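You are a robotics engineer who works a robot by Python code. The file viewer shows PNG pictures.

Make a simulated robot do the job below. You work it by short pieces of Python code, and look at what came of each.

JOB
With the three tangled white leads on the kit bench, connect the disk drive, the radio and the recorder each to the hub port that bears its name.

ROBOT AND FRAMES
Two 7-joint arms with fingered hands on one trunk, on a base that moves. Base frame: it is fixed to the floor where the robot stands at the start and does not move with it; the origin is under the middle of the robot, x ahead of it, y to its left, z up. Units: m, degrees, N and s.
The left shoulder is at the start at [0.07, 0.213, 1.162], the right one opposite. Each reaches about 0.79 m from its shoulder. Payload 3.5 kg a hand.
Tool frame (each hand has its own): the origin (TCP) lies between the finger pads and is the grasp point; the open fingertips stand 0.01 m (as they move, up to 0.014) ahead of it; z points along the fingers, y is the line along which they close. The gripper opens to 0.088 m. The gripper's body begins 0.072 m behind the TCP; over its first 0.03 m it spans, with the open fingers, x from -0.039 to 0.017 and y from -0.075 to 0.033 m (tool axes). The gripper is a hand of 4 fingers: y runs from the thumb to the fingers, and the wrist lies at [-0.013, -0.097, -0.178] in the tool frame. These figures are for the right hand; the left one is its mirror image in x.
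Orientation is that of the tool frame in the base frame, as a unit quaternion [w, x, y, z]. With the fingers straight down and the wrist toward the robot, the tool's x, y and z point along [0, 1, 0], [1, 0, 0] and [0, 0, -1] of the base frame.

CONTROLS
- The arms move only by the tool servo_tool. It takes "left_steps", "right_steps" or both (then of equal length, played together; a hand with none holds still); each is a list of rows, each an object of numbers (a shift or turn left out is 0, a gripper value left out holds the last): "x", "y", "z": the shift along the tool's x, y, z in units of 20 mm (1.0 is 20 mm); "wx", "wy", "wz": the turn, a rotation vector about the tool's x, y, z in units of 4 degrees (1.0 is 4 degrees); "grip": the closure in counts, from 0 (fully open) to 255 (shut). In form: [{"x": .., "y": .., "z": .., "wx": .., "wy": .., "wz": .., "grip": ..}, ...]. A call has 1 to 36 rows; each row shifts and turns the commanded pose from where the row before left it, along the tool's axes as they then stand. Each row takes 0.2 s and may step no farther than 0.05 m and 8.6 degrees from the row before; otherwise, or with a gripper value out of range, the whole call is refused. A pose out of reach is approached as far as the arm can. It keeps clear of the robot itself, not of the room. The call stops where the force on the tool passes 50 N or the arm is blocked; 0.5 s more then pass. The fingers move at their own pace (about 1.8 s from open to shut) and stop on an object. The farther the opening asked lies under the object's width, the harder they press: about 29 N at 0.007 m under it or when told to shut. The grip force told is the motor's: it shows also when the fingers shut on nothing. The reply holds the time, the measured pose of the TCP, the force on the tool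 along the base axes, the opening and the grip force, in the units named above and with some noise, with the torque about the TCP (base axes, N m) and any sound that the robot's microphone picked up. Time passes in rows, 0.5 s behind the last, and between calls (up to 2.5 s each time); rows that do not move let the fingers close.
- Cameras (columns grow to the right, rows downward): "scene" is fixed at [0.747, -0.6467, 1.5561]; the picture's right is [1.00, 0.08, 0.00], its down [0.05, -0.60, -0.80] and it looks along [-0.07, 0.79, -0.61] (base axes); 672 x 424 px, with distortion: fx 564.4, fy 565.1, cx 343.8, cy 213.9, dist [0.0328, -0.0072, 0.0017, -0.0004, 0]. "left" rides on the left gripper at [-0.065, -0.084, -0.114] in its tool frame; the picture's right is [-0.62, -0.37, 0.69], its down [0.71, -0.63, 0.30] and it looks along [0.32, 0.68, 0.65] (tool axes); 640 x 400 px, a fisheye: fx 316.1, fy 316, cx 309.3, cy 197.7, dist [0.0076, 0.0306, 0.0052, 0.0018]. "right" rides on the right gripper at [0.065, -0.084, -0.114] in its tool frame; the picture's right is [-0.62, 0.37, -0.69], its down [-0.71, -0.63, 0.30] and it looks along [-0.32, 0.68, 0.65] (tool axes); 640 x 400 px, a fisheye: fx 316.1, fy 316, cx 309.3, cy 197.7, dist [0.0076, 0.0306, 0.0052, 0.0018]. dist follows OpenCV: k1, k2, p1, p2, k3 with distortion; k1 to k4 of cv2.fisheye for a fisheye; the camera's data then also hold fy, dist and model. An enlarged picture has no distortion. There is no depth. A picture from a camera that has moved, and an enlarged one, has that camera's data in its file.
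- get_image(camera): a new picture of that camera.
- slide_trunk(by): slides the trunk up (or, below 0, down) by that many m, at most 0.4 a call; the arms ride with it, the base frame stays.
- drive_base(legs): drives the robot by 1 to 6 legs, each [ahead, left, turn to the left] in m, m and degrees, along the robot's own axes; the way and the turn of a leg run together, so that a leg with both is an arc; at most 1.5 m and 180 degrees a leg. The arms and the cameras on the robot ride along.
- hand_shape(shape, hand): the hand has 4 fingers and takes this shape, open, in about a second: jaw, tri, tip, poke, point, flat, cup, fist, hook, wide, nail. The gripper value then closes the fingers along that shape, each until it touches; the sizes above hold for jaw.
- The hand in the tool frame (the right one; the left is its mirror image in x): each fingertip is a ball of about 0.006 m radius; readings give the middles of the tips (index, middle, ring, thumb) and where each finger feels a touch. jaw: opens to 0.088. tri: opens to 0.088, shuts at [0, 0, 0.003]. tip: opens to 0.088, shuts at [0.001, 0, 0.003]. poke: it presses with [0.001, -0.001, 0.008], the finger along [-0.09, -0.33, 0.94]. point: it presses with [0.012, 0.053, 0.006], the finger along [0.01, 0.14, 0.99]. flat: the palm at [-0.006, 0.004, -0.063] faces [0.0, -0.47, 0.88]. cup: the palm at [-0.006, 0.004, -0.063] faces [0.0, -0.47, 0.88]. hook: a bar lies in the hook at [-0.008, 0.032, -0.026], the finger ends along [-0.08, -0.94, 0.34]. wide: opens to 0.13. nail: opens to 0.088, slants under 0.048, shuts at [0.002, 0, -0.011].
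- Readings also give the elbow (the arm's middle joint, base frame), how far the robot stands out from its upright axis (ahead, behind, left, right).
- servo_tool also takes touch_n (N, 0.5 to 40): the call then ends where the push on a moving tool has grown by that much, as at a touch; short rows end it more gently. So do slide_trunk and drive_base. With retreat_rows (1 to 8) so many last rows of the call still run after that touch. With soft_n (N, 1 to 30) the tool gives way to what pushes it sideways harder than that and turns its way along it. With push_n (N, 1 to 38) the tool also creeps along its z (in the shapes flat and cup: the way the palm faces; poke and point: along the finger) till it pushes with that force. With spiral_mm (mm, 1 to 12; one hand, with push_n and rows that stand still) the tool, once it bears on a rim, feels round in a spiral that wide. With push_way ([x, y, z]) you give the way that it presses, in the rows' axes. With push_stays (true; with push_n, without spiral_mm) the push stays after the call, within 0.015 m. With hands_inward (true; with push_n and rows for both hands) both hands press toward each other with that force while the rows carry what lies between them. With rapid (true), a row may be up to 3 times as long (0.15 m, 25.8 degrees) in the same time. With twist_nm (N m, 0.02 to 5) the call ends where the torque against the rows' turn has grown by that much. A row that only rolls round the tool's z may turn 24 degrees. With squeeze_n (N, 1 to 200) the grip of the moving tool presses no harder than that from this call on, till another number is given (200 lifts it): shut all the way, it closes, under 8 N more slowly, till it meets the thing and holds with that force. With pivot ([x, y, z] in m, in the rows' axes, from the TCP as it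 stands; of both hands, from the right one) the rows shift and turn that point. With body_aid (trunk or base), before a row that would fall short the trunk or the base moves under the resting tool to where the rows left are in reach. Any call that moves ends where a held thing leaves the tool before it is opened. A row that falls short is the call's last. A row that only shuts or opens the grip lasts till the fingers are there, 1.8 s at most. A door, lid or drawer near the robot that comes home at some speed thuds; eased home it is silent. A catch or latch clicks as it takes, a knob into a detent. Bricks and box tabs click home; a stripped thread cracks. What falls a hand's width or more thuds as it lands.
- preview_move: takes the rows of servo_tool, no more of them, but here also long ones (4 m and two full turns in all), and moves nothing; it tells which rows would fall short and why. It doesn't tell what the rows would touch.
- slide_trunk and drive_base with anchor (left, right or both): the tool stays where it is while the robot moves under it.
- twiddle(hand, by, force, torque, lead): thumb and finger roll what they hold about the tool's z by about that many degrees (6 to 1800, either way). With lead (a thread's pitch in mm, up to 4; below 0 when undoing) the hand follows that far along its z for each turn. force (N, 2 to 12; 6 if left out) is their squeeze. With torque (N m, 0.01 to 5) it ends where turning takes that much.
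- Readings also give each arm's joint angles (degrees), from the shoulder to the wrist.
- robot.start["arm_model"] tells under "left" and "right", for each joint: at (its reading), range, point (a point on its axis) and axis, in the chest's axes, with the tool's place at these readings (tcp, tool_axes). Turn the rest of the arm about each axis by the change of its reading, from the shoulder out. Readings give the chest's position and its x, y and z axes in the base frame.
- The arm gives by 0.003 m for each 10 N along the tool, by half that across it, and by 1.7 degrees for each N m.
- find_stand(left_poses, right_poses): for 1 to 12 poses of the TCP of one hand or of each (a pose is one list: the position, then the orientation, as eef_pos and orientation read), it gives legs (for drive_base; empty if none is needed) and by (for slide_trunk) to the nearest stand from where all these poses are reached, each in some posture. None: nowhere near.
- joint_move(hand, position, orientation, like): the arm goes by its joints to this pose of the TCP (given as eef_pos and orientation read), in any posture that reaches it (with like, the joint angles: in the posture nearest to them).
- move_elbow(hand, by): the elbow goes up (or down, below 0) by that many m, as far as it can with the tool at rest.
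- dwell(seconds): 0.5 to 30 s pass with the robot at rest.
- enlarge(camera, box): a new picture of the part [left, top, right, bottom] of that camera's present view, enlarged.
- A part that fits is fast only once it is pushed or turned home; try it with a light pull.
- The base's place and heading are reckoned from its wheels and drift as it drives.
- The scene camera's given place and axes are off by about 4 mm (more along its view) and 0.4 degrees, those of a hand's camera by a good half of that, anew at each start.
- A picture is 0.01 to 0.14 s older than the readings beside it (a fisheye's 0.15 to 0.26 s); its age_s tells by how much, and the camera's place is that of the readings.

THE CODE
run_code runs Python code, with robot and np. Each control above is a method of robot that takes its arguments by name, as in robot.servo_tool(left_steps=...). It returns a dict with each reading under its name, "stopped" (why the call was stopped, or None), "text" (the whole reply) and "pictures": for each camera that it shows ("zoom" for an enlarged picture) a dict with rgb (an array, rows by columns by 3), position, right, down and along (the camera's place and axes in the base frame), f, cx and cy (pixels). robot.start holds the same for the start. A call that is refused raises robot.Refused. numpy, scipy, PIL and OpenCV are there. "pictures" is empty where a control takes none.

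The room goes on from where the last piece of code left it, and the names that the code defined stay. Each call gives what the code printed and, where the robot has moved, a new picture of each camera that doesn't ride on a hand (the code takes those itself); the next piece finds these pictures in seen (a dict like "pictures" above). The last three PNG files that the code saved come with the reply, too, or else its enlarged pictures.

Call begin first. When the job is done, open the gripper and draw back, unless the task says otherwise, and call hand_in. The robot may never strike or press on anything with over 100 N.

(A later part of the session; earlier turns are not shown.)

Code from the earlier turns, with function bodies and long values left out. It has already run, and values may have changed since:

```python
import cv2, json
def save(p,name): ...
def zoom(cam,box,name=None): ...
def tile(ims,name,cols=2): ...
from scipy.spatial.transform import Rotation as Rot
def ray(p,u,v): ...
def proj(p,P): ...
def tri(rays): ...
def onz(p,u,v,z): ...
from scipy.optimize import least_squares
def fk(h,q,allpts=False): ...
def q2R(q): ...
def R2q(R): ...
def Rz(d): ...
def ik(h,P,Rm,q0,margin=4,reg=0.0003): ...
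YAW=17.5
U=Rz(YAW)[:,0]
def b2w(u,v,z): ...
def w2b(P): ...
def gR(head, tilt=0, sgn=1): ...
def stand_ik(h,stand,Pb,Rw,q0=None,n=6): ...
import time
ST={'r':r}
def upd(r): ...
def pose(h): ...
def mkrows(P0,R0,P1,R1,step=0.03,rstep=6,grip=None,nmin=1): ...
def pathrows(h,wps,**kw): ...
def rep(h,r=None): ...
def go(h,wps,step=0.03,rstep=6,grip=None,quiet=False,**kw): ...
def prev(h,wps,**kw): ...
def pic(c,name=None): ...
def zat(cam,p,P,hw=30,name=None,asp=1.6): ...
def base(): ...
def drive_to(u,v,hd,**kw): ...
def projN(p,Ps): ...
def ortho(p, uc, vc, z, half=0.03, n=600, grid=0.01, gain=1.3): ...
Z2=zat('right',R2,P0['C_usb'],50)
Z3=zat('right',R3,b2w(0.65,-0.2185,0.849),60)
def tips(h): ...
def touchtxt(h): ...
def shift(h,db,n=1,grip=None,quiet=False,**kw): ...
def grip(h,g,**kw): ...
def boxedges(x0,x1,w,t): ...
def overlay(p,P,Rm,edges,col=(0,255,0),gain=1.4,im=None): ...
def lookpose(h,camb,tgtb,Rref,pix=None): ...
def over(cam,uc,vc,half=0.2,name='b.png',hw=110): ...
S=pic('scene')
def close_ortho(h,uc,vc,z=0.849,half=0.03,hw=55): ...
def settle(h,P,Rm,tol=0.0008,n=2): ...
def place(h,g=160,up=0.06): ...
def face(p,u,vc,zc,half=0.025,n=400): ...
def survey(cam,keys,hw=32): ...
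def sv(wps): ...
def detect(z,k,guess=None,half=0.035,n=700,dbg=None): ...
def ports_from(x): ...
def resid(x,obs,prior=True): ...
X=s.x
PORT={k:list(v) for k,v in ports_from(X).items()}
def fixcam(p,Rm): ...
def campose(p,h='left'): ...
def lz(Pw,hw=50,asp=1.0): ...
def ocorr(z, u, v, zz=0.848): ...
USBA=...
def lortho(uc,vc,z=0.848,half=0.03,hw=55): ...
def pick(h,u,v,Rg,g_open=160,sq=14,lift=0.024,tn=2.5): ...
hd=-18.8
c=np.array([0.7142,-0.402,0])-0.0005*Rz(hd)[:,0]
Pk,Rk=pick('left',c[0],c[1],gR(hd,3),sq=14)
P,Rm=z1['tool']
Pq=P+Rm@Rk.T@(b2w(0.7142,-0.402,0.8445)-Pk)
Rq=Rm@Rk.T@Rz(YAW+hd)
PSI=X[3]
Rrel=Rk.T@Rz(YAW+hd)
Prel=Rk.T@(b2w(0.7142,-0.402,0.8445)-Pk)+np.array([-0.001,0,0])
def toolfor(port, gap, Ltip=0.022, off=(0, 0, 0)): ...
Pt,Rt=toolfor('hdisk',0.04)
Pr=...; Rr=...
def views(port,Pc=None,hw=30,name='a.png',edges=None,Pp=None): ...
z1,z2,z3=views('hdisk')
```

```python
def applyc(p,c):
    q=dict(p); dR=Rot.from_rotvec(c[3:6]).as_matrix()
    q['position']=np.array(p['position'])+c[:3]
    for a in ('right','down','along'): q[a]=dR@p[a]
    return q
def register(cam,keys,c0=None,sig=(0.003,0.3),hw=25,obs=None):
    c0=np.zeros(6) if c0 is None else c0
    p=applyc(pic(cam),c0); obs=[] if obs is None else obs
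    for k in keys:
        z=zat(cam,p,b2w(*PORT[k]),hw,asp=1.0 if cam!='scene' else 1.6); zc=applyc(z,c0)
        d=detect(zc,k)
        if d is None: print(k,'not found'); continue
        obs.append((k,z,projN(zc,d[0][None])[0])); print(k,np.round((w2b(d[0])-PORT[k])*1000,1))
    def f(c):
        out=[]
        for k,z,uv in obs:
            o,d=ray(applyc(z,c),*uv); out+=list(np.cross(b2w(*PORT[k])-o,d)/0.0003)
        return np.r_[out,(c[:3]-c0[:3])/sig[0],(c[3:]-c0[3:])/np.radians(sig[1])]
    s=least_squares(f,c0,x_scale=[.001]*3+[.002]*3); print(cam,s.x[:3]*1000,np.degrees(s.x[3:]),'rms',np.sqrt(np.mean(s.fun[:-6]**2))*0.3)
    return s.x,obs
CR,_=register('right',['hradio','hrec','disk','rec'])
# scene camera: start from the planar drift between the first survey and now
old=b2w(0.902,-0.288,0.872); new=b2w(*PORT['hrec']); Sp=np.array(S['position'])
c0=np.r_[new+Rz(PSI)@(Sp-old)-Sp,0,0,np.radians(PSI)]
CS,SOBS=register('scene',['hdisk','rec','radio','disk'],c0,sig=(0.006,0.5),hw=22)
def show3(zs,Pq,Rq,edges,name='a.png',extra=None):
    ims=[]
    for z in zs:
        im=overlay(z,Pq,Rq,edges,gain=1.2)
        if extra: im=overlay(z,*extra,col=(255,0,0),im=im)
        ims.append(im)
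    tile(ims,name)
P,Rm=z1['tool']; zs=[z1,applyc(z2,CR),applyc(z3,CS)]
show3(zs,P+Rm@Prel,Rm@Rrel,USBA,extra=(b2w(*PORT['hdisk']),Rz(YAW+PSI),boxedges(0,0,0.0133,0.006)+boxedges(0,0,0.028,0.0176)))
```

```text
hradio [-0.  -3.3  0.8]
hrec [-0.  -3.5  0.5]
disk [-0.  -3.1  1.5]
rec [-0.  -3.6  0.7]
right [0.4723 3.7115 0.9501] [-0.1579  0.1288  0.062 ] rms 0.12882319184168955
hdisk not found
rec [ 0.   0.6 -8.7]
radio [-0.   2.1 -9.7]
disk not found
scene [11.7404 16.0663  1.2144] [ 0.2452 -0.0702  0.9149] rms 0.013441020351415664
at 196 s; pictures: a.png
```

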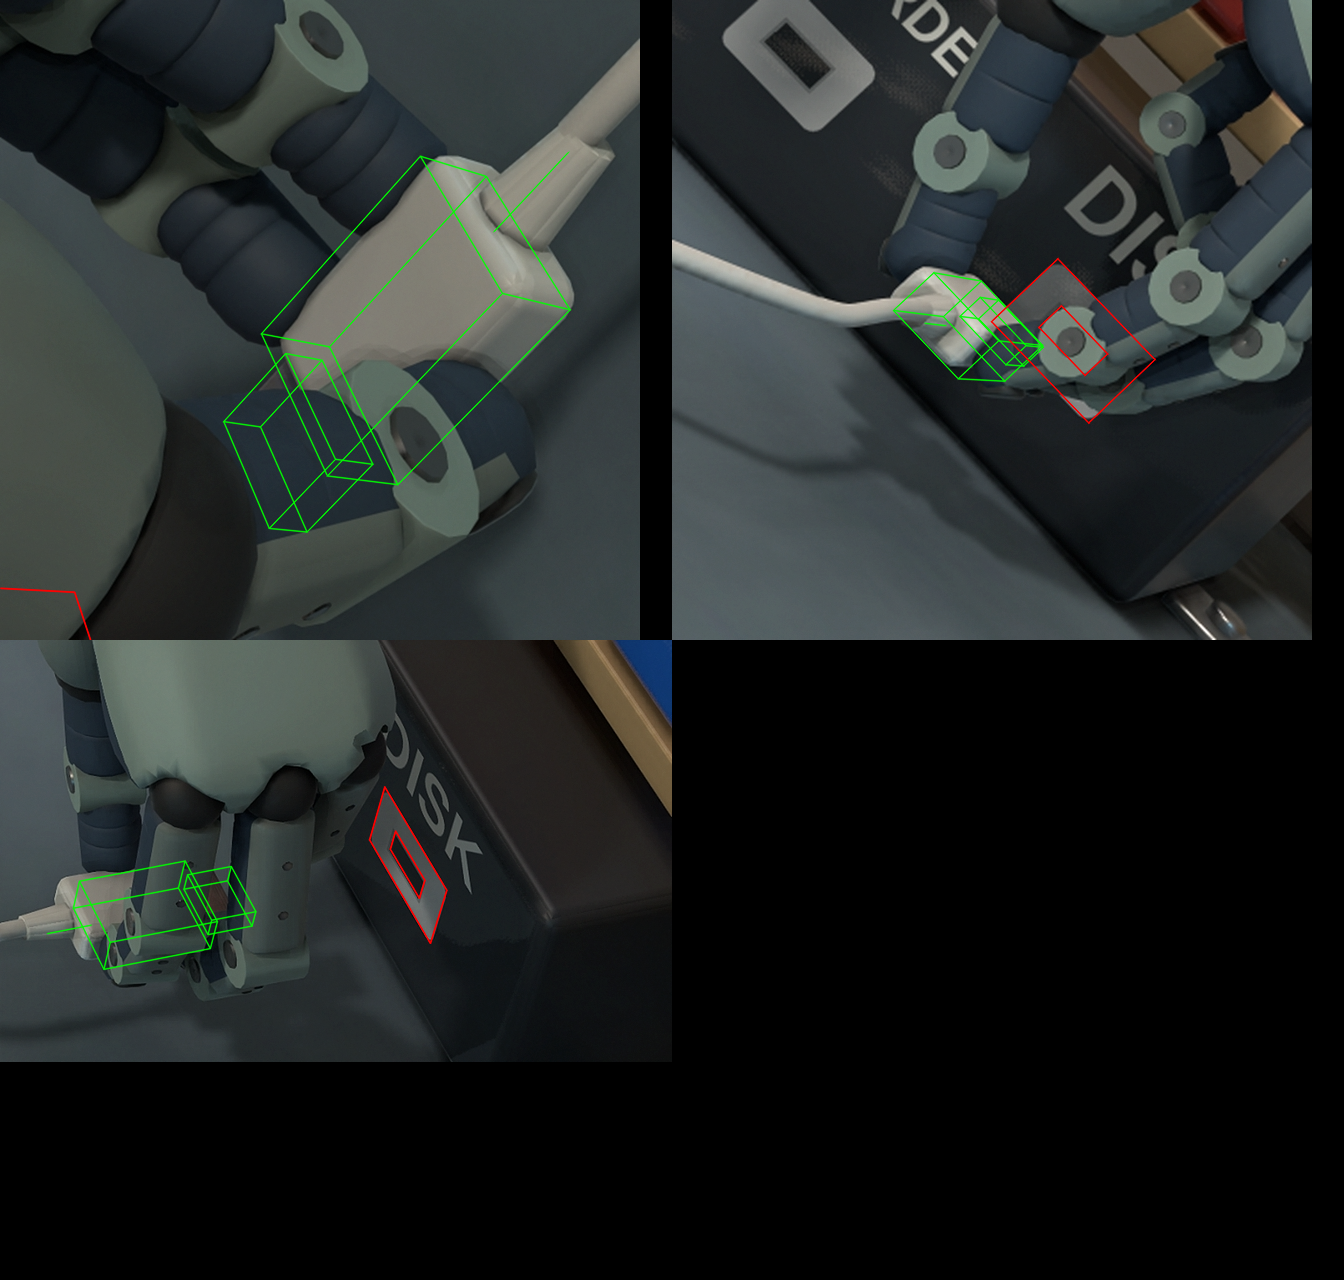

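```python
def sd_box(p,c,h,r):
    q=np.abs(p-c)-(np.array(h)-r); return np.linalg.norm(np.maximum(q,0),axis=-1)+np.minimum(q.max(-1),0)-r
def sd_cone(p,x0,x1,r0,r1,rr=0.0):
    t=np.clip((p[...,0]-x0)/(x1-x0),0,1); a=np.hypot(p[...,1],p[...,2])-(r0+(r1-r0)*t)+rr
    b=np.abs(p[...,0]-(x0+x1)/2)-abs(x1-x0)/2+rr
    return np.hypot(np.maximum(a,0),np.maximum(b,0))+np.minimum(np.maximum(a,b),0)-rr
def sdf(p,m):
    # m in mm
    a=m['L']/2
    body=sd_cone(p,-a,a,m['W']/2,m['W']/2,m['r']) if m['round'] else sd_box(p,0,(a,m['W']/2,m['T']/2),m['r'])
    rel=sd_cone(p,-a,-a-m['Lr'],m['r0'],m['r1'])
    met=sd_cone(p,a,a+m['Lm'],m['Wm']/2,m['Wm']/2,0.6) if m['round'] else sd_box(p,np.array([a+m['Lm']/2,0,0]),(m['Lm']/2,m['Wm']/2,m['Tm']/2),0.6)
    return np.minimum(np.minimum(body,rel),met)
def raysN(z,uv):
    d=((uv[:,0]-z['cx'])/z['f'])[:,None]*z['right']+((uv[:,1]-z['cy'])/z.get('fy',z['f']))[:,None]*z['down']+z['along']
    return d/np.linalg.norm(d,axis=1)[:,None]
TS=np.linspace(-30,30,121)
def raymin(o,d,P,Rm,m):
    ol=Rm.T@(o-P)*1000; dl=d@Rm; t0=-(dl@ol)
    pts=ol+dl[:,None,:]*(t0[:,None]+TS)[...,None]
    s=sdf(pts,m); i=s.argmin(1); k=np.arange(len(i))
    p2=pts[k,i][:,None,:]+dl[:,None,:]*np.linspace(-.5,.5,11)[None,:,None]
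    s2=sdf(p2,m); j=s2.argmin(1)
    return s2[k,j],p2[k,j]
def whitemask(z,thr=None):
    im=cv2.GaussianBlur(z['rgb'].astype(np.float32),(0,0),0.8)
    R_,G_,B_=im[...,0],im[...,1],im[...,2]
    top=np.percentile(R_[(R_>=G_-3)&(R_>B_)],90) if ((R_>=G_-3)&(R_>B_)).sum()>50 else 200
    m=((R_>G_-4)&(R_>B_-2)&(R_>(thr or 0.5)*top)&(R_<G_*1.2)).astype(np.uint8)
    return cv2.morphologyEx(cv2.morphologyEx(m,cv2.MORPH_OPEN,np.ones((3,3))),cv2.MORPH_CLOSE,np.ones((3,3)))
def contour(z,P,Rm,m,nmax=150,tol=4,thr=None):
    cs,_=cv2.findContours(whitemask(z,thr),cv2.RETR_EXTERNAL,cv2.CHAIN_APPROX_NONE)
    uv=np.vstack([c[:,0,:] for c in cs if len(c)>40]).astype(float)
    H,W=z['rgb'].shape[:2]; uv=uv[(uv[:,0]>2)&(uv[:,1]>2)&(uv[:,0]<W-3)&(uv[:,1]<H-3)][::2]
    s,pl=raymin(z['position'],raysN(z,uv),P,Rm,m)
    ok=(s<tol)&(pl[:,0]>-m['L']/2-m['Lr']+1.5)&(pl[:,0]<m['L']/2+1)
    uv=uv[ok]; return uv[::max(1,len(uv)//nmax)]
def silh(z,P,Rm,m,im,col=(0,255,0),st=3):
    H,W=z['rgb'].shape[:2]
    c=projN(z,P[None])[0]; rad=0.035*z['f']/np.linalg.norm(P-z['position'])
    xs=np.arange(max(0,c[0]-rad),min(W,c[0]+rad),st*max(1,rad/200)); ys=np.arange(max(0,c[1]-rad),min(H,c[1]+rad),st*max(1,rad/200))
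    gx,gy=np.meshgrid(xs,ys); s=raymin(z['position'],raysN(z,np.c_[gx.ravel(),gy.ravel()]),P,Rm,m)[0].reshape(gx.shape)
    yy,xx=np.mgrid[:H,:W].astype(np.float32)
    full=cv2.remap(s.astype(np.float32),((xx-xs[0])/(xs[1]-xs[0])).astype(np.float32),((yy-ys[0])/(ys[1]-ys[0])).astype(np.float32),cv2.INTER_LINEAR,borderMode=cv2.BORDER_CONSTANT,borderValue=9)
    cs,_=cv2.findContours((full<0).astype(np.uint8),cv2.RETR_EXTERNAL,cv2.CHAIN_APPROX_NONE); cv2.drawContours(im,cs,-1,col,1); return im
def fitplug(zs,P,Rm,m,free=(),psig=(3,6),name=None,iters=(3,1.2,0.8),thr=None,fixroll=False):
    m=dict(m); P0_,R0_=P.copy(),Rm.copy(); x=np.r_[np.zeros(6),[m[k] for k in free]]
    def un(x):
        mm=dict(m); mm.update(zip(free,x[6:])); return P0_+R0_@x[:3]/1000,R0_@Rot.from_rotvec(np.radians(x[3:6])).as_matrix(),mm
    for it,tol in enumerate(iters):
        Pc,Rc,mc=un(x); uvs=[contour(z,Pc,Rc,mc,tol=tol*1.5,thr=thr) for z in zs]; ds=[raysN(z,uv) for z,uv in zip(zs,uvs)]
        sc=(0.6,0.3,0.15)[min(it,2)]
        def f(x):
            Pc,Rc,mc=un(x); s=np.concatenate([raymin(z['position'],d,Pc,Rc,mc)[0] for z,d in zip(zs,ds)])
            r=np.where(s>0,np.sign(s)*np.sqrt(2*(np.sqrt(1+(s/sc)**2)-1)),-np.sqrt((s/sc)**2/(1+(s/sc/1.2)**2)))
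            return np.r_[r*0.5,x[:3]/psig[0],x[3:6]/psig[1]*np.array([100 if fixroll else 1,1,1])]
        x=least_squares(f,x,diff_step=None,x_scale=np.r_[[1]*3,[3]*3,[1]*len(free)],max_nfev=25,jac=lambda x:np.array([(f(x+e*0.03)-f(x-e*0.03))/0.06 for e in np.eye(len(x))]).T).x
    Pc,Rc,mc=un(x)
    if name:
        ims=[]
        for z,uv in zip(zs,uvs):
            im=np.clip(z['rgb']*1.2,0,255).astype(np.uint8); silh(z,Pc,Rc,mc,im)
            for a in uv: cv2.circle(im,(int(a[0]),int(a[1])),1,(255,0,0),-1)
            ims.append(im)
        tile(ims,name)
    e=Rot.from_matrix(Rz(YAW).T@Rc).as_euler('ZYX',degrees=True)
    print('plug',w2b(Pc),'yaw,pitch(down+),roll',np.round(e,1),{k:round(mc[k],2) for k in free})
    return Pc,Rc,mc
MA=dict(round=False,L=24,W=16,T=9,r=1.5,Lr=10,r0=3.4,r1=2.4,Lm=10,Wm=12,Tm=4.8)
t0=time.time()
_,_,MA=fitplug([Z2,Z3],b2w(0.6495,-0.219,0.8445),Rz(YAW-175.8),MA,free=('L','W','T','r','r0','r1'),name='b.png'); print(time.time()-t0)
Pc,Rc,_=fitplug(zs,P+Rm@(Prel+[-0.002,0,0]),Rm@Rrel,MA,name='a.png')
```

```text
plug [ 0.65   -0.2186  0.8473] yaw,pitch(down+),roll [-176.3   -0.3   -2.4] {'L': np.float64(25.46), 'W': np.float64(15.24), 'T': np.float64(7.68), 'r': np.float64(-9354.74), 'r0': np.float64(3.58), 'r1': np.float64(2.43)}
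39.660847663879395
plug [ 0.8447 -0.3502  0.8735] yaw,pitch(down+),roll [ 0.7 -0.7 -6.5] {}
at 196 s; pictures: b.png, a.png
```

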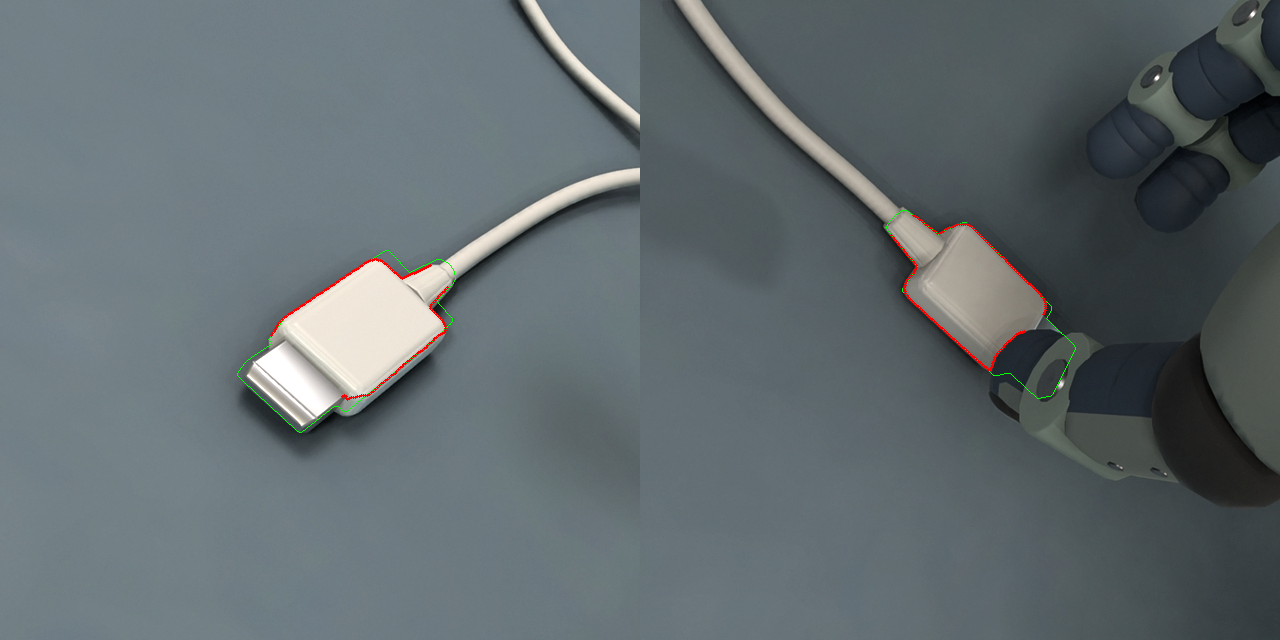

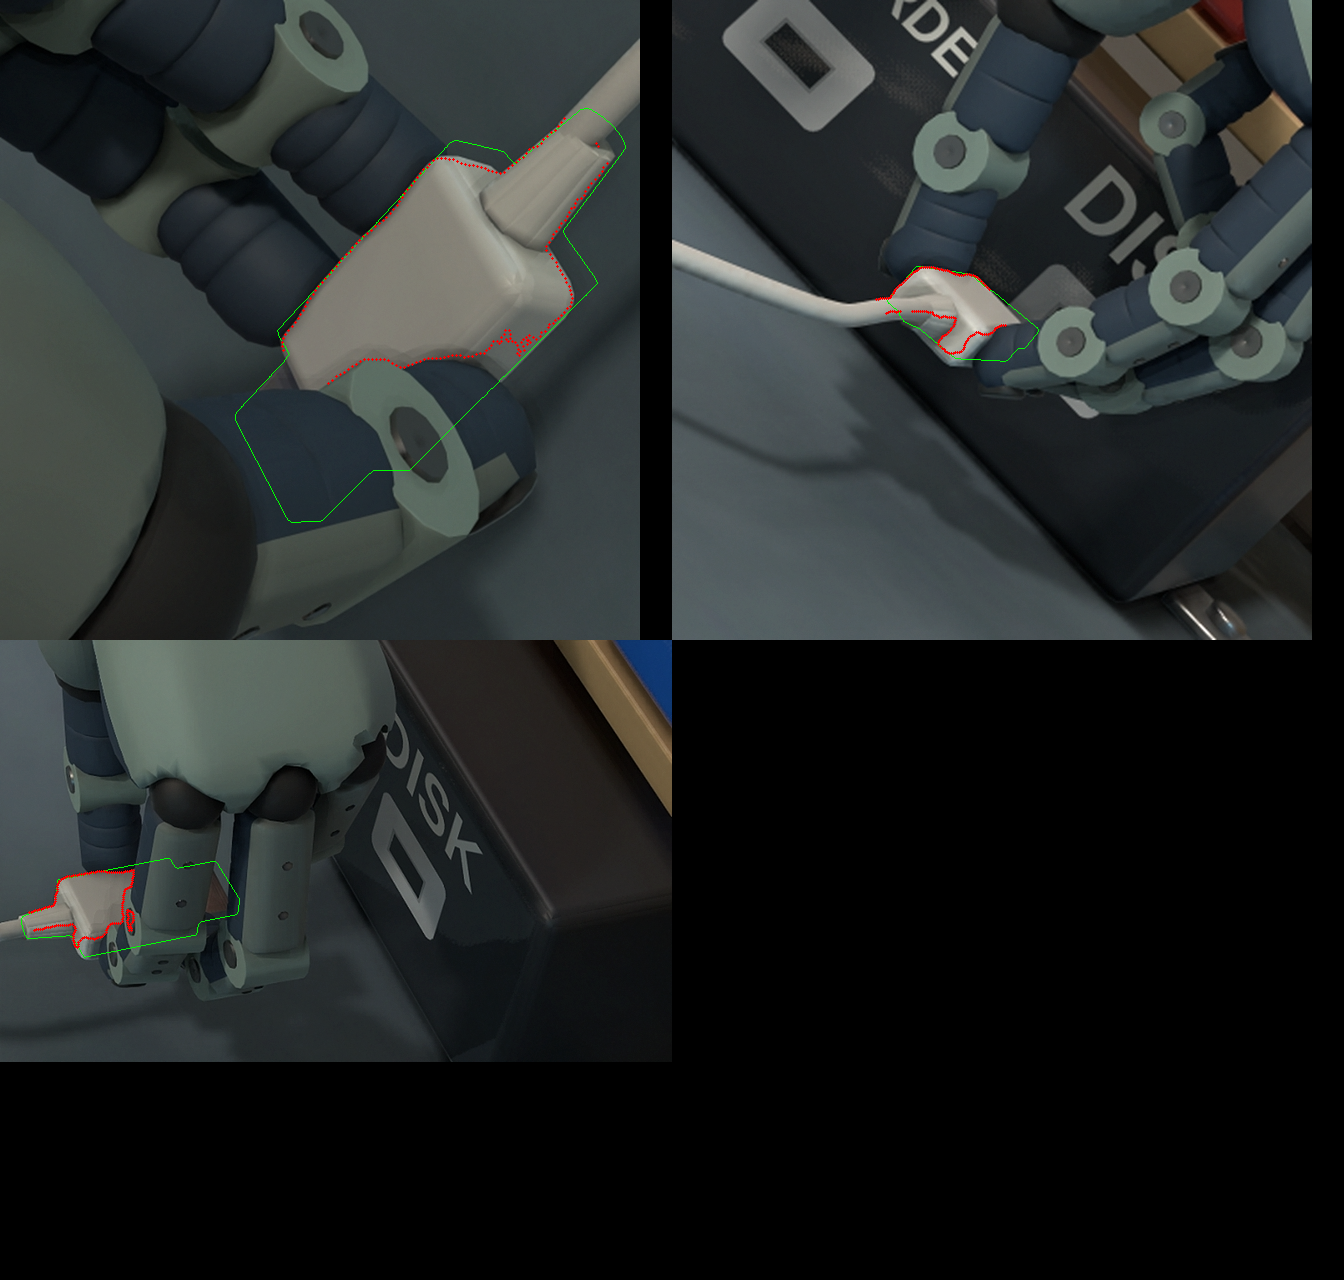

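```python
_sp=np.array([[np.cos(a)*np.cos(b),np.sin(a)*np.cos(b),np.sin(b)] for a in np.linspace(0,2*np.pi,16,endpoint=False) for b in np.linspace(-np.pi/2,np.pi/2,9)])
_ci=np.array([[0,np.cos(a),np.sin(a)] for a in np.linspace(0,2*np.pi,32,endpoint=False)])
def parts(m):
    a=m['L']/2; r=m['r']; ex=np.array([1.,0,0])
    if m['round']: cen=np.vstack([_ci*(m['W']/2-r)+ex*s*(a-r) for s in (-1,1)])
    else: cen=np.array([[sx*(a-r),sy*(m['W']/2-r),sz*(m['T']/2-r)] for sx in(-1,1) for sy in(-1,1) for sz in(-1,1)])
    body=(cen[:,None,:]+_sp*r).reshape(-1,3)
    rel=np.vstack([_ci*m['r0']-ex*a,_ci*m['r1']-ex*(a+m['Lr'])])
    if m['round']: met=np.vstack([_ci*m['Wm']/2+ex*x for x in (a,a+m['Lm'])])
    else: met=np.array([[x,sy*m['Wm']/2,sz*m['Tm']/2] for x in (a,a+m['Lm']) for sy in(-1,1) for sz in(-1,1)])
    return [body,rel,met]
def mmask(z,P,Rm,m,which=(0,1,2),up=2):
    H,W=z['rgb'].shape[:2]; M=np.zeros((H*up,W*up),np.uint8); ps=parts(m)
    for i in which:
        uv=(projN(z,P+ps[i]@Rm.T/1000)+0.5)*up-0.5
        cv2.fillConvexPoly(M,cv2.convexHull(np.round(uv*16).astype(np.int32)),1,cv2.LINE_8,4)
    return M
def silh(z,P,Rm,m,im,col=(0,255,0)):
    for w in ((0,1),(2,)):
        cs,_=cv2.findContours(mmask(z,P,Rm,m,w,1),cv2.RETR_EXTERNAL,cv2.CHAIN_APPROX_NONE); cv2.drawContours(im,cs,-1,col,1)
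    return im
from scipy.ndimage import map_coordinates,gaussian_filter1d
def contour(z,P,Rm,m,nmax=90,tol=2,thr=None):
    cs,_=cv2.findContours(mmask(z,P,Rm,m,(0,1)),cv2.RETR_EXTERNAL,cv2.CHAIN_APPROX_NONE)
    c=(max(cs,key=len)[:,0,:].astype(float)+0.5)/2-0.5; c=gaussian_filter1d(c,4,axis=0,mode='wrap')
    t=np.roll(c,-3,0)-np.roll(c,3,0); n=np.c_[t[:,1],-t[:,0]]; n/=np.linalg.norm(n,axis=1)[:,None]+1e-9
    if np.sum(n*(c-c.mean(0)))<0: n=-n
    k=max(1,len(c)//nmax); c=c[::k]; n=n[::k]
    ppm=z['f']/np.linalg.norm(P-z['position'])/1000
    im=cv2.GaussianBlur(z['rgb'].astype(np.float32),(0,0),1.0); H,W=im.shape[:2]
    ss=np.arange(-tol*ppm-4,tol*ppm+4.01,0.5); out=[]
    for a,b in zip(c,n):
        q=a+ss[:,None]*b
        if q.min()<1 or q[:,0].max()>W-2 or q[:,1].max()>H-2: continue
        pr=np.stack([map_coordinates(im[...,j],[q[:,1],q[:,0]],order=1) for j in range(3)],1)
        g=-(pr[4:,0]-pr[:-4,0]); best=None
        for i in range(5,len(g)-5):
            if g[i]>=g[i-1] and g[i]>g[i+1] and g[i]>5:
                ins=pr[i+2-6]; ou=pr[i+2+6]
                if ins[1]-ins[0]>0.09*ins[1] or ins[0]>1.25*ins[1] or ins[0]<60: continue
                if ou[0]>ou[2]+3 and ou[0]>0.6*ins[0] and ou[0]>ou[1]-2: continue
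                sc_=np.log(ins[0]/max(ou[0],15))*g[i]
                if ins[0]>ou[0]*1.12 and (best is None or sc_>best[0]): best=(sc_,q[i+2])
        if best: out.append(best[1])
    uv=np.array(out)
    if len(uv)==0: return np.zeros((0,2))
    s,pl=raymin(z['position'],raysN(z,uv),P,Rm,m)
    return uv[(pl[:,0]>-m['L']/2-m['Lr']+1.0)&(pl[:,0]<m['L']/2+0.3)]
MA=dict(round=False,L=24,W=16,T=8.5,r=1.8,Lr=10,r0=3.5,r1=2.4,Lm=10,Wm=12,Tm=4.8)
t0=time.time()
_,_,MA=fitplug([Z2,Z3],b2w(0.6495,-0.219,0.8455),Rz(YAW-175.8),MA,free=('L','W','T','r0','r1'),name='b.png',iters=(1.5,0.8,0.5)); print(time.time()-t0)
Pc,Rc,_=fitplug(zs,Pc,Rz(YAW+PSI),MA,name='a.png',iters=(1.5,0.8,0.5))
```

```text
plug [ 0.6497 -0.2189  0.8467] yaw,pitch(down+),roll [-176.3   -0.4    0.6] {'L': np.float64(26.62), 'W': np.float64(16.28), 'T': np.float64(8.88), 'r0': np.float64(3.62), 'r1': np.float64(2.38)}
14.564486980438232
plug [ 0.8447 -0.3506  0.873 ] yaw,pitch(down+),roll [-0.1  0.6 -0.1] {}
at 196 s; pictures: b.png, a.png
```

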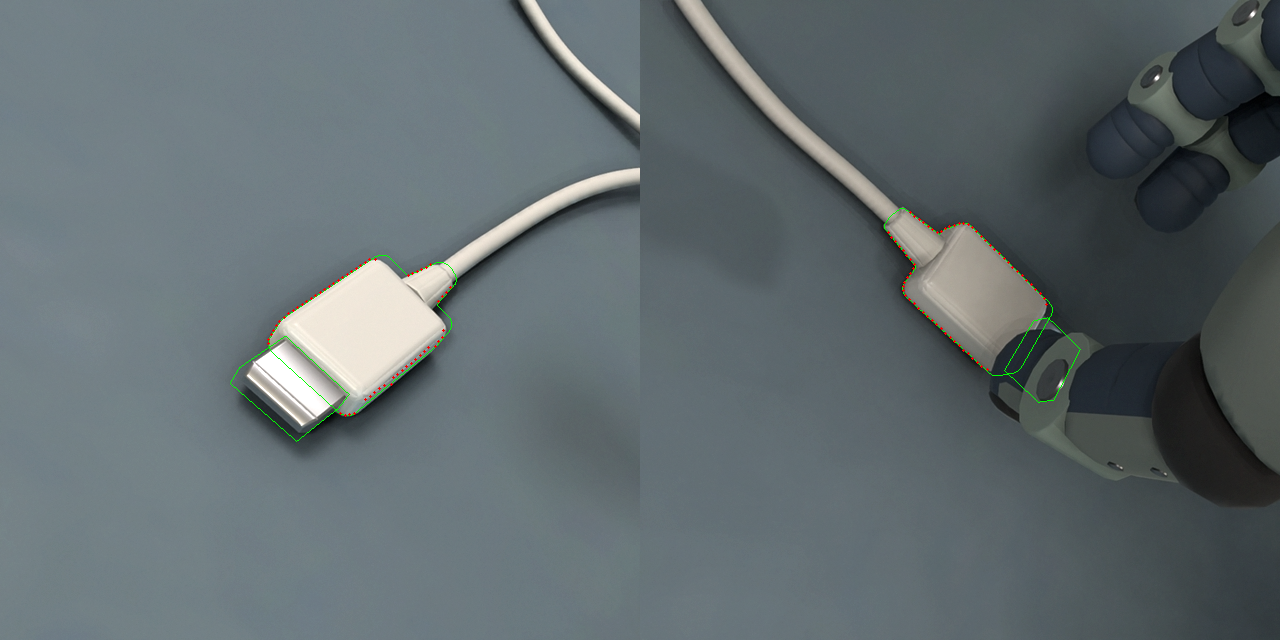

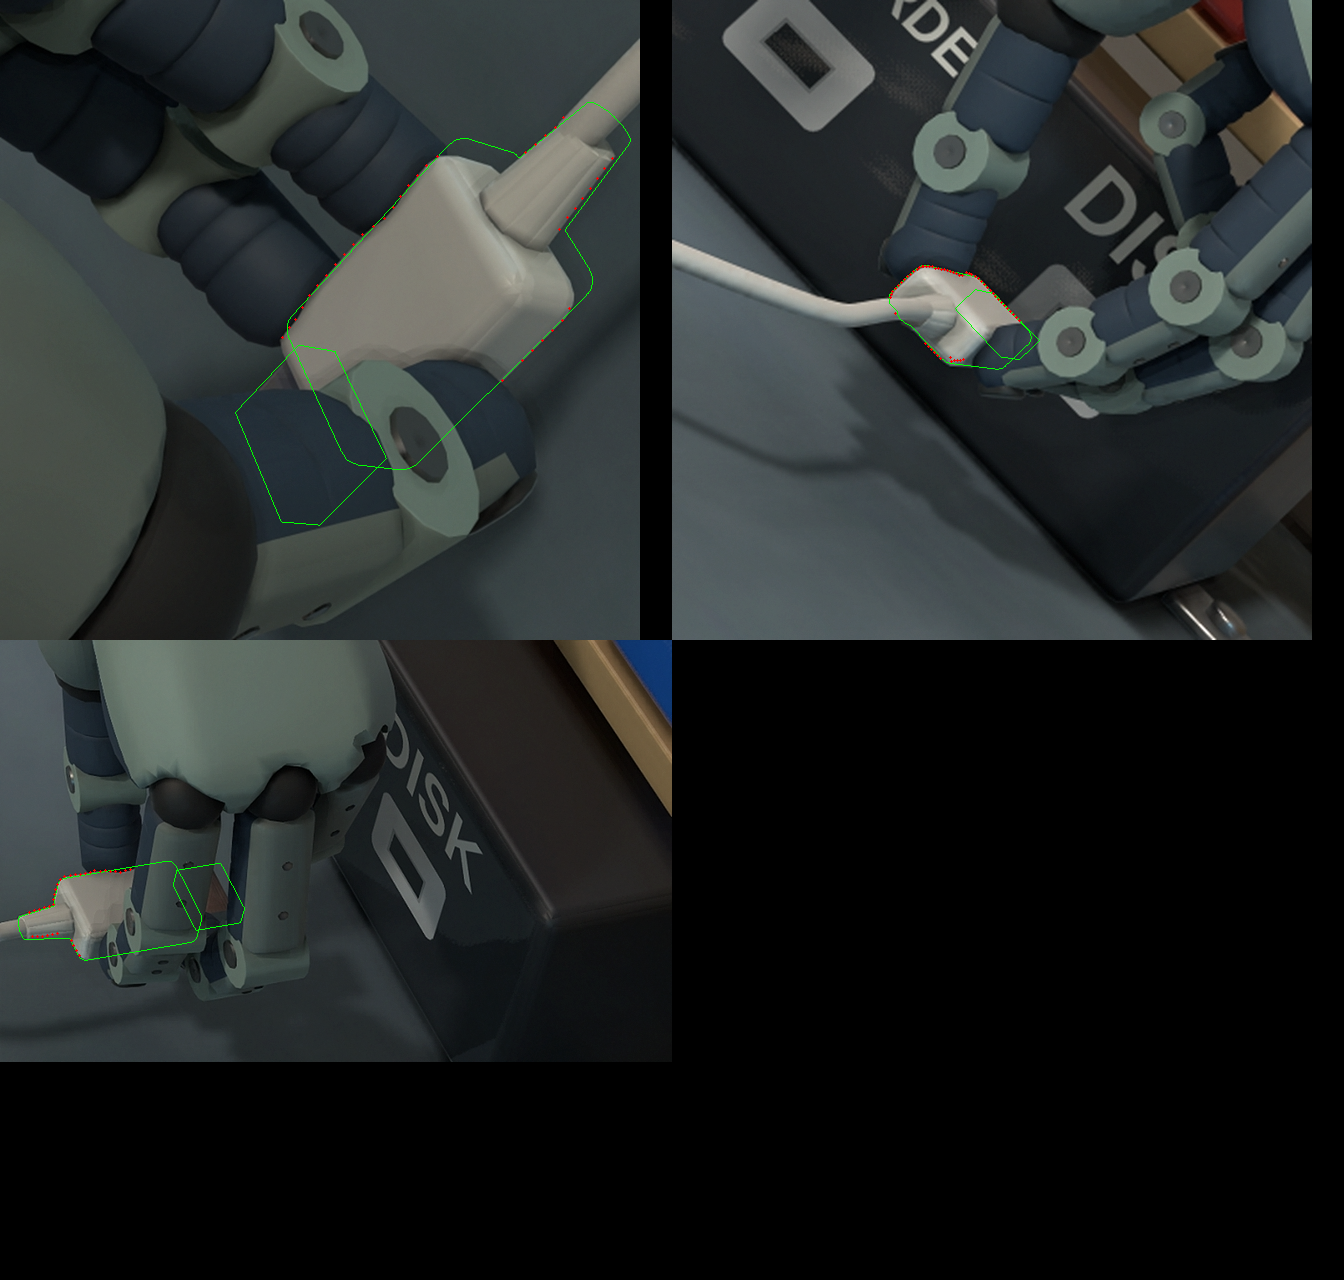

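```python
MA.update(L=25,W=16,T=9,r0=3.5,r1=2.4,Lr=9.5)
def measure(port,m,Prel,Rrel,name='a.png',iters=(2,1.0,0.6),use=(0,1,2),fixroll=False):
    z1=lz(pose('left')[0],55); P,Rm=z1['tool']; Pq=P+Rm@Prel
    pr=applyc(pic('right'),CR); z2=applyc(zat('right',pr,Pq+U*0.005,20,asp=1.0),CR)
    z3=applyc(zat('scene',applyc(S,CS),Pq+U*0.005,25),CS)
    zs=[z1,z2,z3]
    Pc,Rc,_=fitplug([zs[i] for i in use],Pq,Rm@Rrel,m,iters=iters,fixroll=fixroll)
    ims=[]
    for z in zs:
        im=np.clip(z['rgb']*1.25,0,255).astype(np.uint8); silh(z,Pc,Rc,m,im)
        overlay(z,b2w(*PORT[port]),Rz(YAW+PSI),boxedges(0,0,*HOLE[port])+boxedges(0,0,*BEZ[port]),col=(255,0,0),im=im); ims.append(im)
    tile(ims,name)
    tip=Pc+Rc[:,0]*(m['L']/2+m['Lm'])/1000; e=Rz(YAW+PSI).T@(tip-b2w(*PORT[port]))
    print('tip - port (mm: along, left, up)',np.round(e*1000,1),' in tool',np.round(Rm.T@(Pc-P)*1000,1))
    return Pc,Rc,P,Rm,e,zs
HOLE={k:(0.0133,0.006) for k in PORT}; HOLE.update(disk=(0.0095,0.004),radio=(0.0066,0.0066),rec=(0.0046,0.0046))
BEZ={k:(0.028,0.0176) for k in PORT}; BEZ.update({k:(0.025,0.022) for k in('disk','radio','rec')})
shift('left',(0.028,-0.001,-0.0007),n=4); upd(robot.dwell(seconds=0.5))
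Pc,Rc,P,Rm,e,zs=measure('hdisk',MA,Prel,Rrel)
```

```text
t=198.4 left b=[ 0.8742 -0.3557  0.8757] F=[-0.3, -0.5, -0.2] mean=None open=0.0124 gf=14.3 q=[116.  43. -27.  49. -48. -29. -32.] stop=None
plug [ 0.8713 -0.3513  0.8708] yaw,pitch(down+),roll [ 0.2  0.4 -1.2] {}
tip - port (mm: along, left, up) [-14.6   0.   -1.4]  in tool [-2.3 -3.1  2. ]
at 199 s; pictures: scene, a.png
```

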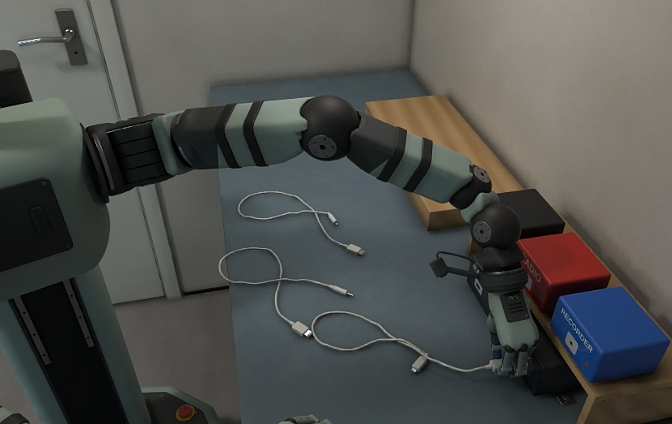

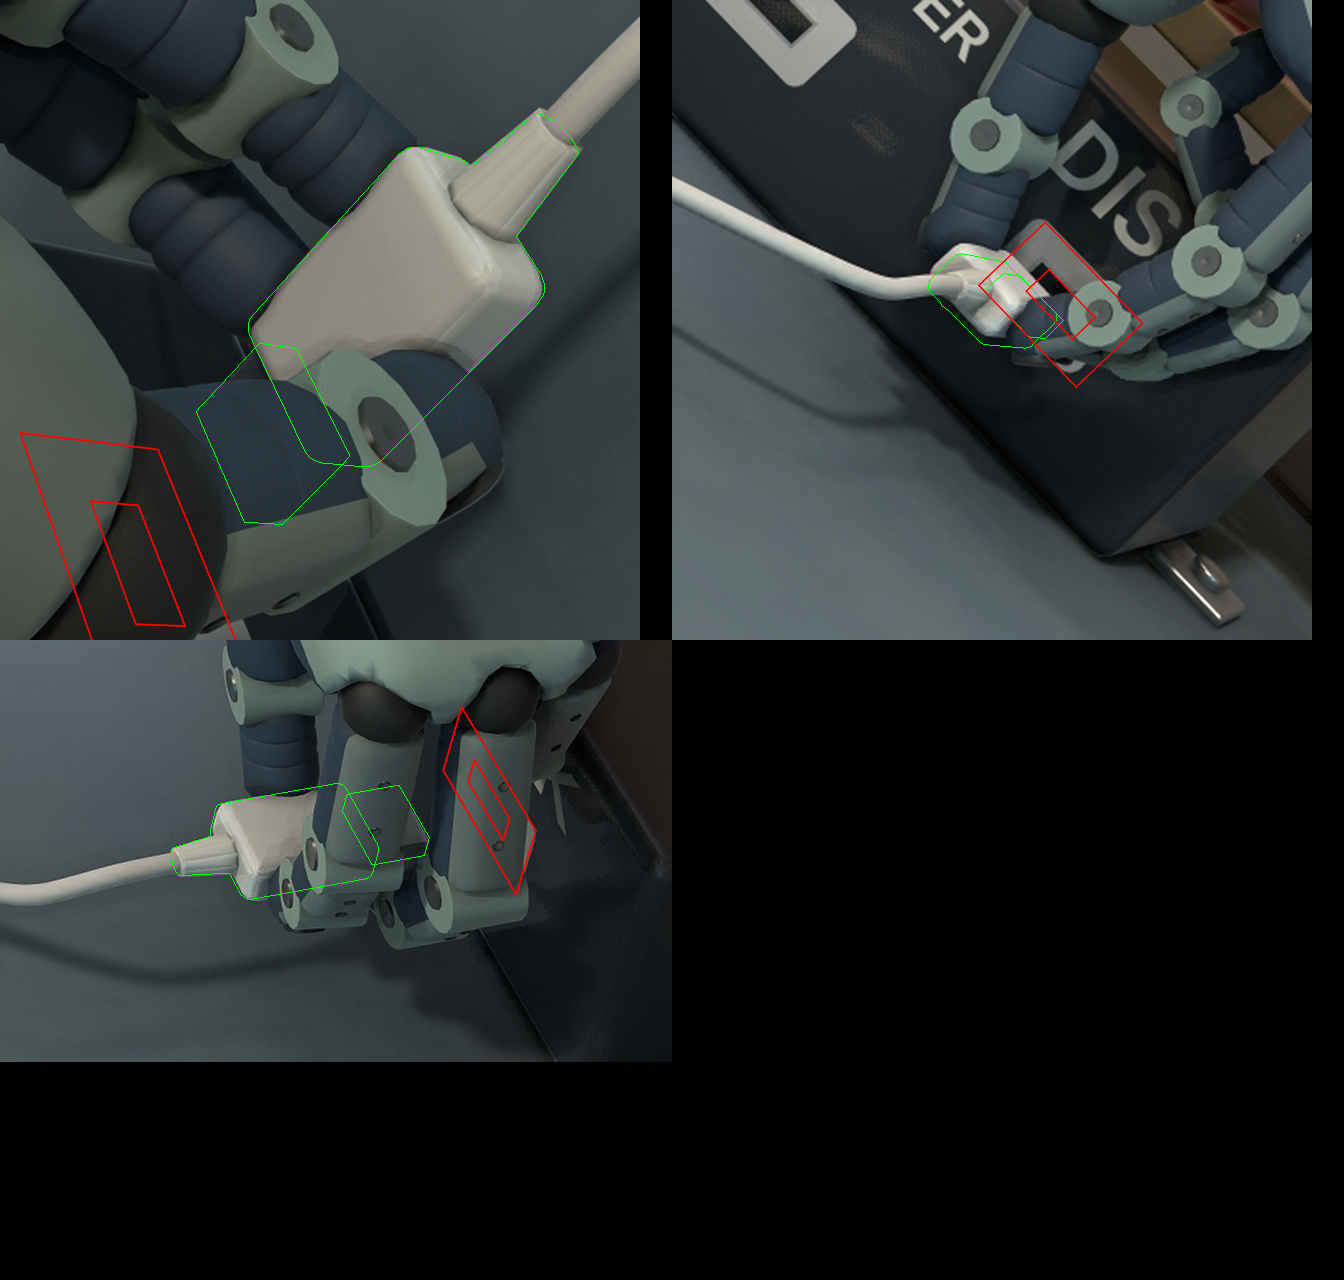

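```python
def measure(port,m,Prel,Rrel,name='a.png',regkeys=None,fixroll=False,first=(2.5,1.2,0.7)):
    global CR
    CR,_=register('right',regkeys or [k for k in PORT if k!=port and k in FREE],CR,sig=(0.002,0.3))
    z1=lz(pose('left')[0],55); P,Rm=z1['tool']; Pq=P+Rm@Prel
    pr=applyc(pic('right'),CR); z2=applyc(zat('right',pr,Pq+U*0.005,20,asp=1.0),CR)
    z3=applyc(zat('scene',applyc(S,CS),Pq+U*0.005,25),CS)
    print('left only:',end=' '); P1,R1,_=fitplug([z1],Pq,Rm@Rrel,m,iters=first,fixroll=fixroll,psig=(2,5))
    print('all:',end=' ');P2,R2,_=fitplug([z1,z2,z3],P1,R1,m,iters=(2,1.0),fixroll=fixroll)
    print('right+scene:',end=' '); P2,R2,_=fitplug([z2,z3],P2,R1,m,iters=(2,1.0,0.6),psig=(3,1),fixroll=fixroll)
    z1s=dict(z1); z1s['position']=z1['position']+P2-P1
    print('joint:',end=' '); Pc,Rc,_=fitplug([z1s,z2,z3],P2,R1,m,iters=(0.8,0.6),fixroll=fixroll)
    zs=[z1s,z2,z3]; ims=[]
    for z in zs:
        im=np.clip(z['rgb']*1.25,0,255).astype(np.uint8); silh(z,Pc,Rc,m,im)
        overlay(z,b2w(*PORT[port]),Rz(YAW+PSI),boxedges(0,0,*HOLE[port])+boxedges(0,0,*BEZ[port]),col=(255,0,0),im=im); ims.append(im)
    tile(ims,name)
    tip=Pc+Rc[:,0]*(m['L']/2+m['Lm'])/1000; e=Rz(YAW+PSI).T@(tip-b2w(*PORT[port]))
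    print('tip - port (mm: along, left, up)',np.round(e*1000,1),' in tool',np.round(Rm.T@(Pc-P)*1000,1),'left-only in tool',np.round(Rm.T@(P1-P)*1000,1))
    return Pc,Rc,P,Rm,e,zs
FREE=['hradio','hrec','disk','rec']
Pc,Rc,P,Rm,e,zs=measure('hdisk',MA,Prel,Rrel)
p=fixcam(pic('left'),Rm)
for k in ['hrec','hradio']:
    print(k,proj(p,b2w(*PORT[k])))
save(p,'b.png')
```

```text
hradio [-0.   1.5  0. ]
hrec [-0.   1.7  0.2]
disk [-0.   1.9  0. ]
rec [-0.   2.5  0.4]
right [-0.4692  1.8775  1.3527] [-0.0853  0.257  -0.0597] rms 0.0937500399801931
left only: plug [ 0.8716 -0.352   0.8699] yaw,pitch(down+),roll [-0.1  0.5 -1.4] {}
all: plug [ 0.8713 -0.3514  0.871 ] yaw,pitch(down+),roll [ 0.3 -0.8  4. ] {}
right+scene: plug [ 0.8712 -0.3518  0.8717] yaw,pitch(down+),roll [-0.  -0.4 -1. ] {}
joint: plug [ 0.8713 -0.3518  0.8717] yaw,pitch(down+),roll [ 0.2 -0.2 -0.7] {}
tip - port (mm: along, left, up) [-14.6  -0.5  -0.2]  in tool [-2.2 -2.6  1.1] left-only in tool [-2.  -2.5  2.9]
hrec [353.2955 443.4826]
hradio [439.736  617.8197]
at 199 s; pictures: a.png, b.png
```

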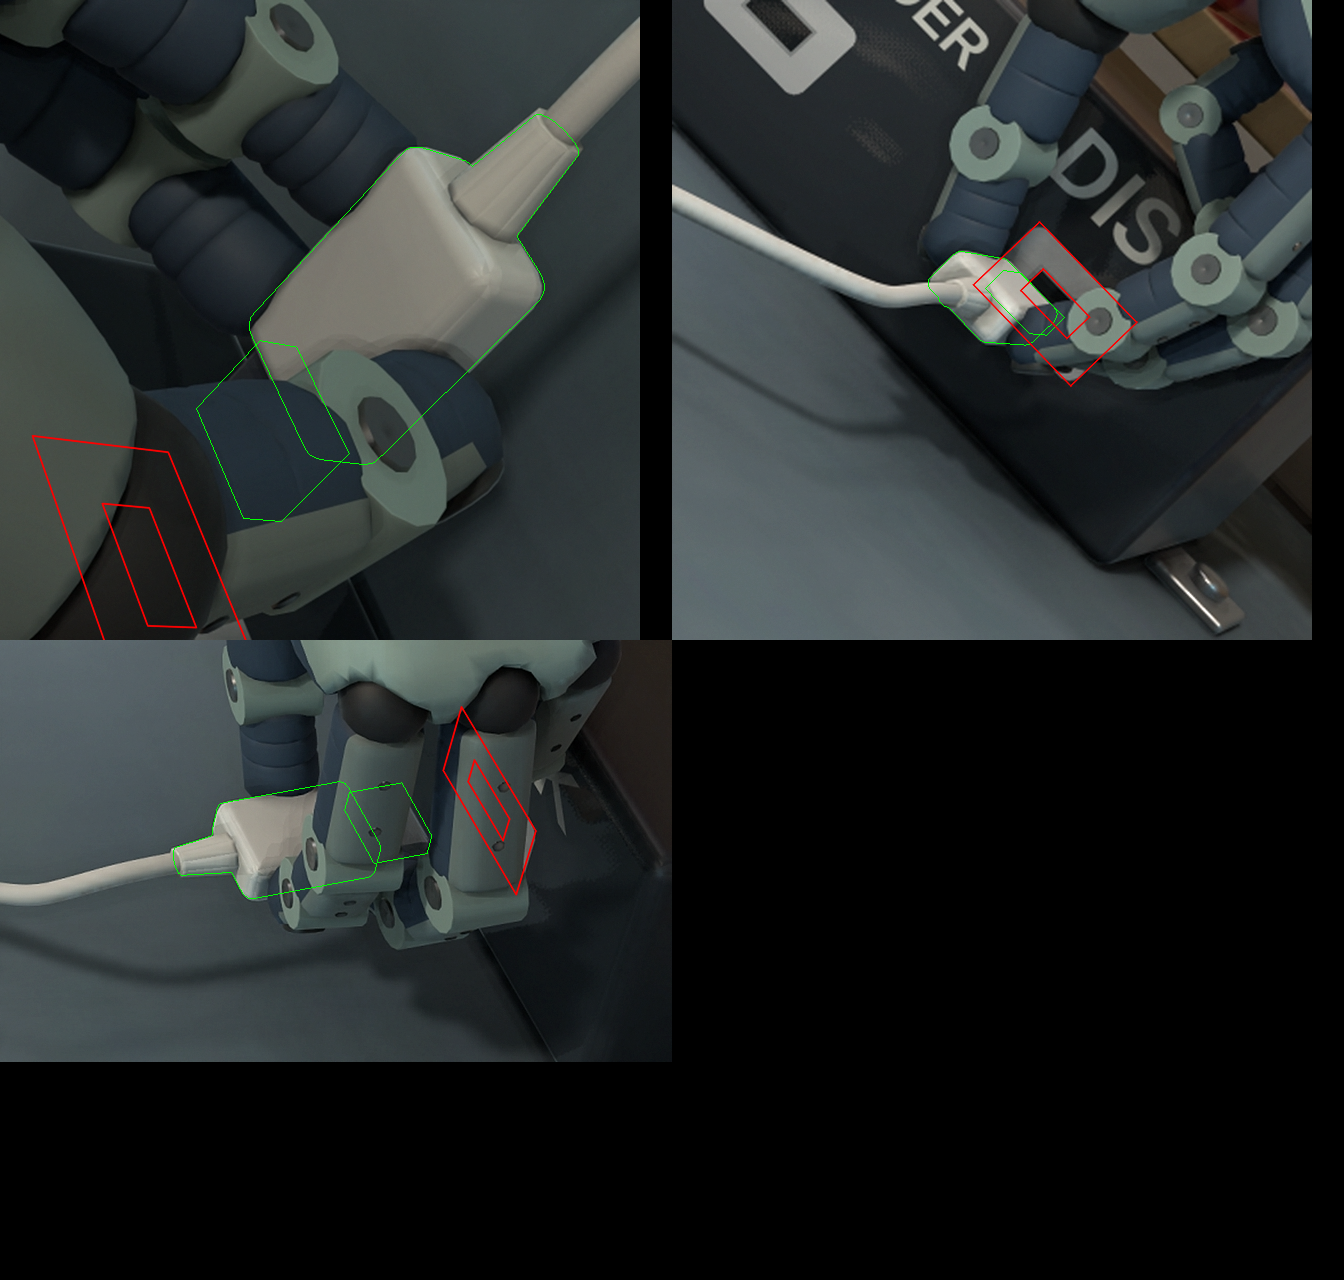

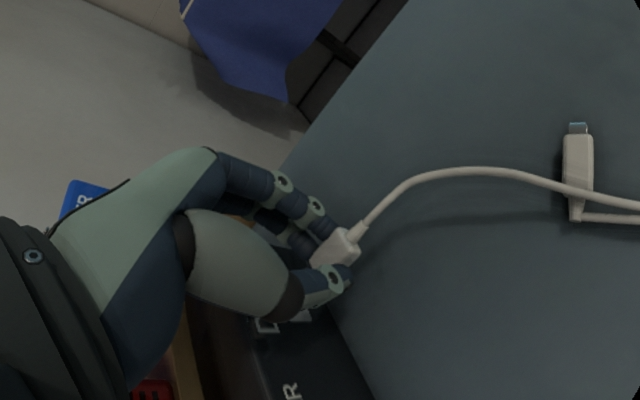

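```python
AX=Rz(PSI)[:,0]
def adv(d,n,lat=(0,0),h='left',**kw):
    r=shift(h,AX*d+np.array([0,lat[0],lat[1]]),n=n,**kw)
    print('   ',r[h+'_fingertips'],touchtxt(h),[l for l in r['text'].split('\n') if 'click' in l or 'micro' in l]); return r
ustart=w2b(pose('left')[0]); print(ustart)
adv(0.011,5,lat=(0.0004,0.0002),touch_n=3)
adv(0.012,12,touch_n=4)
upd(robot.dwell(seconds=0.5)); rep('left'); print(w2b(pose('left')[0])-ustart)
z1,z2,z3=views('hdisk')
```

```text
[ 0.8751 -0.3542  0.8745]
t=200.4 left b=[ 0.8813 -0.3546  0.8764] F=[-2.4, -0.9, 0.5] mean=None open=0.0124 gf=13.6 q=[114.  45. -25.  45. -48. -31. -32.] stop=stopped in row 5 (left hand): the force on the tool changed by as much as was asked; the commanded pose now lies on the row's line, as far along as the tool got
    [[-0.0085, 0.0098, 0.0035], [0.0077, 0.0112, 0.0018], [0.0207, -0.0034, -0.0548], [-0.0004, -0.0135, 0.0017]] ['left_touch: [[-0.0074, 0.0066, 0.0032], [0.0071, 0.0067, 0.0013], [0.0301, 0.0143, -0.0284], [0.0005, -0.0097, 0.0017]]'] []
t=201.8 left b=[ 0.882  -0.3547  0.8774] F=[-4.1, -1.8, 0.5] mean=None open=0.0124 gf=14.1 q=[114.  45. -24.  44. -48. -32. -32.] stop=stopped in row 4 (left hand): the force on the tool changed by as much as was asked; the commanded pose now lies on the row's line, as far along as the tool got
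    [[-0.0085, 0.0098, 0.0035], [0.0077, 0.0112, 0.0018], [0.0211, -0.0041, -0.0558], [-0.0004, -0.0135, 0.0017]] ['left_touch: [[-0.0078, 0.0068, 0.0032], [0.0085, 0.0075, 0.0017], [0.0291, 0.0143, -0.027], [-0.0009, -0.01, 0.0019]]'] []
t=202.3 left b=[ 0.882  -0.3548  0.8774] F=[-3.7, -1.2, 0.7] mean=[-4.3, -0.99, 0.13] open=0.0124 gf=13.6 q=[114.  45. -24.  44. -48. -32. -32.] stop=None
[ 0.007  -0.0005  0.0029]
at 202 s; pictures: scene, a.png
```

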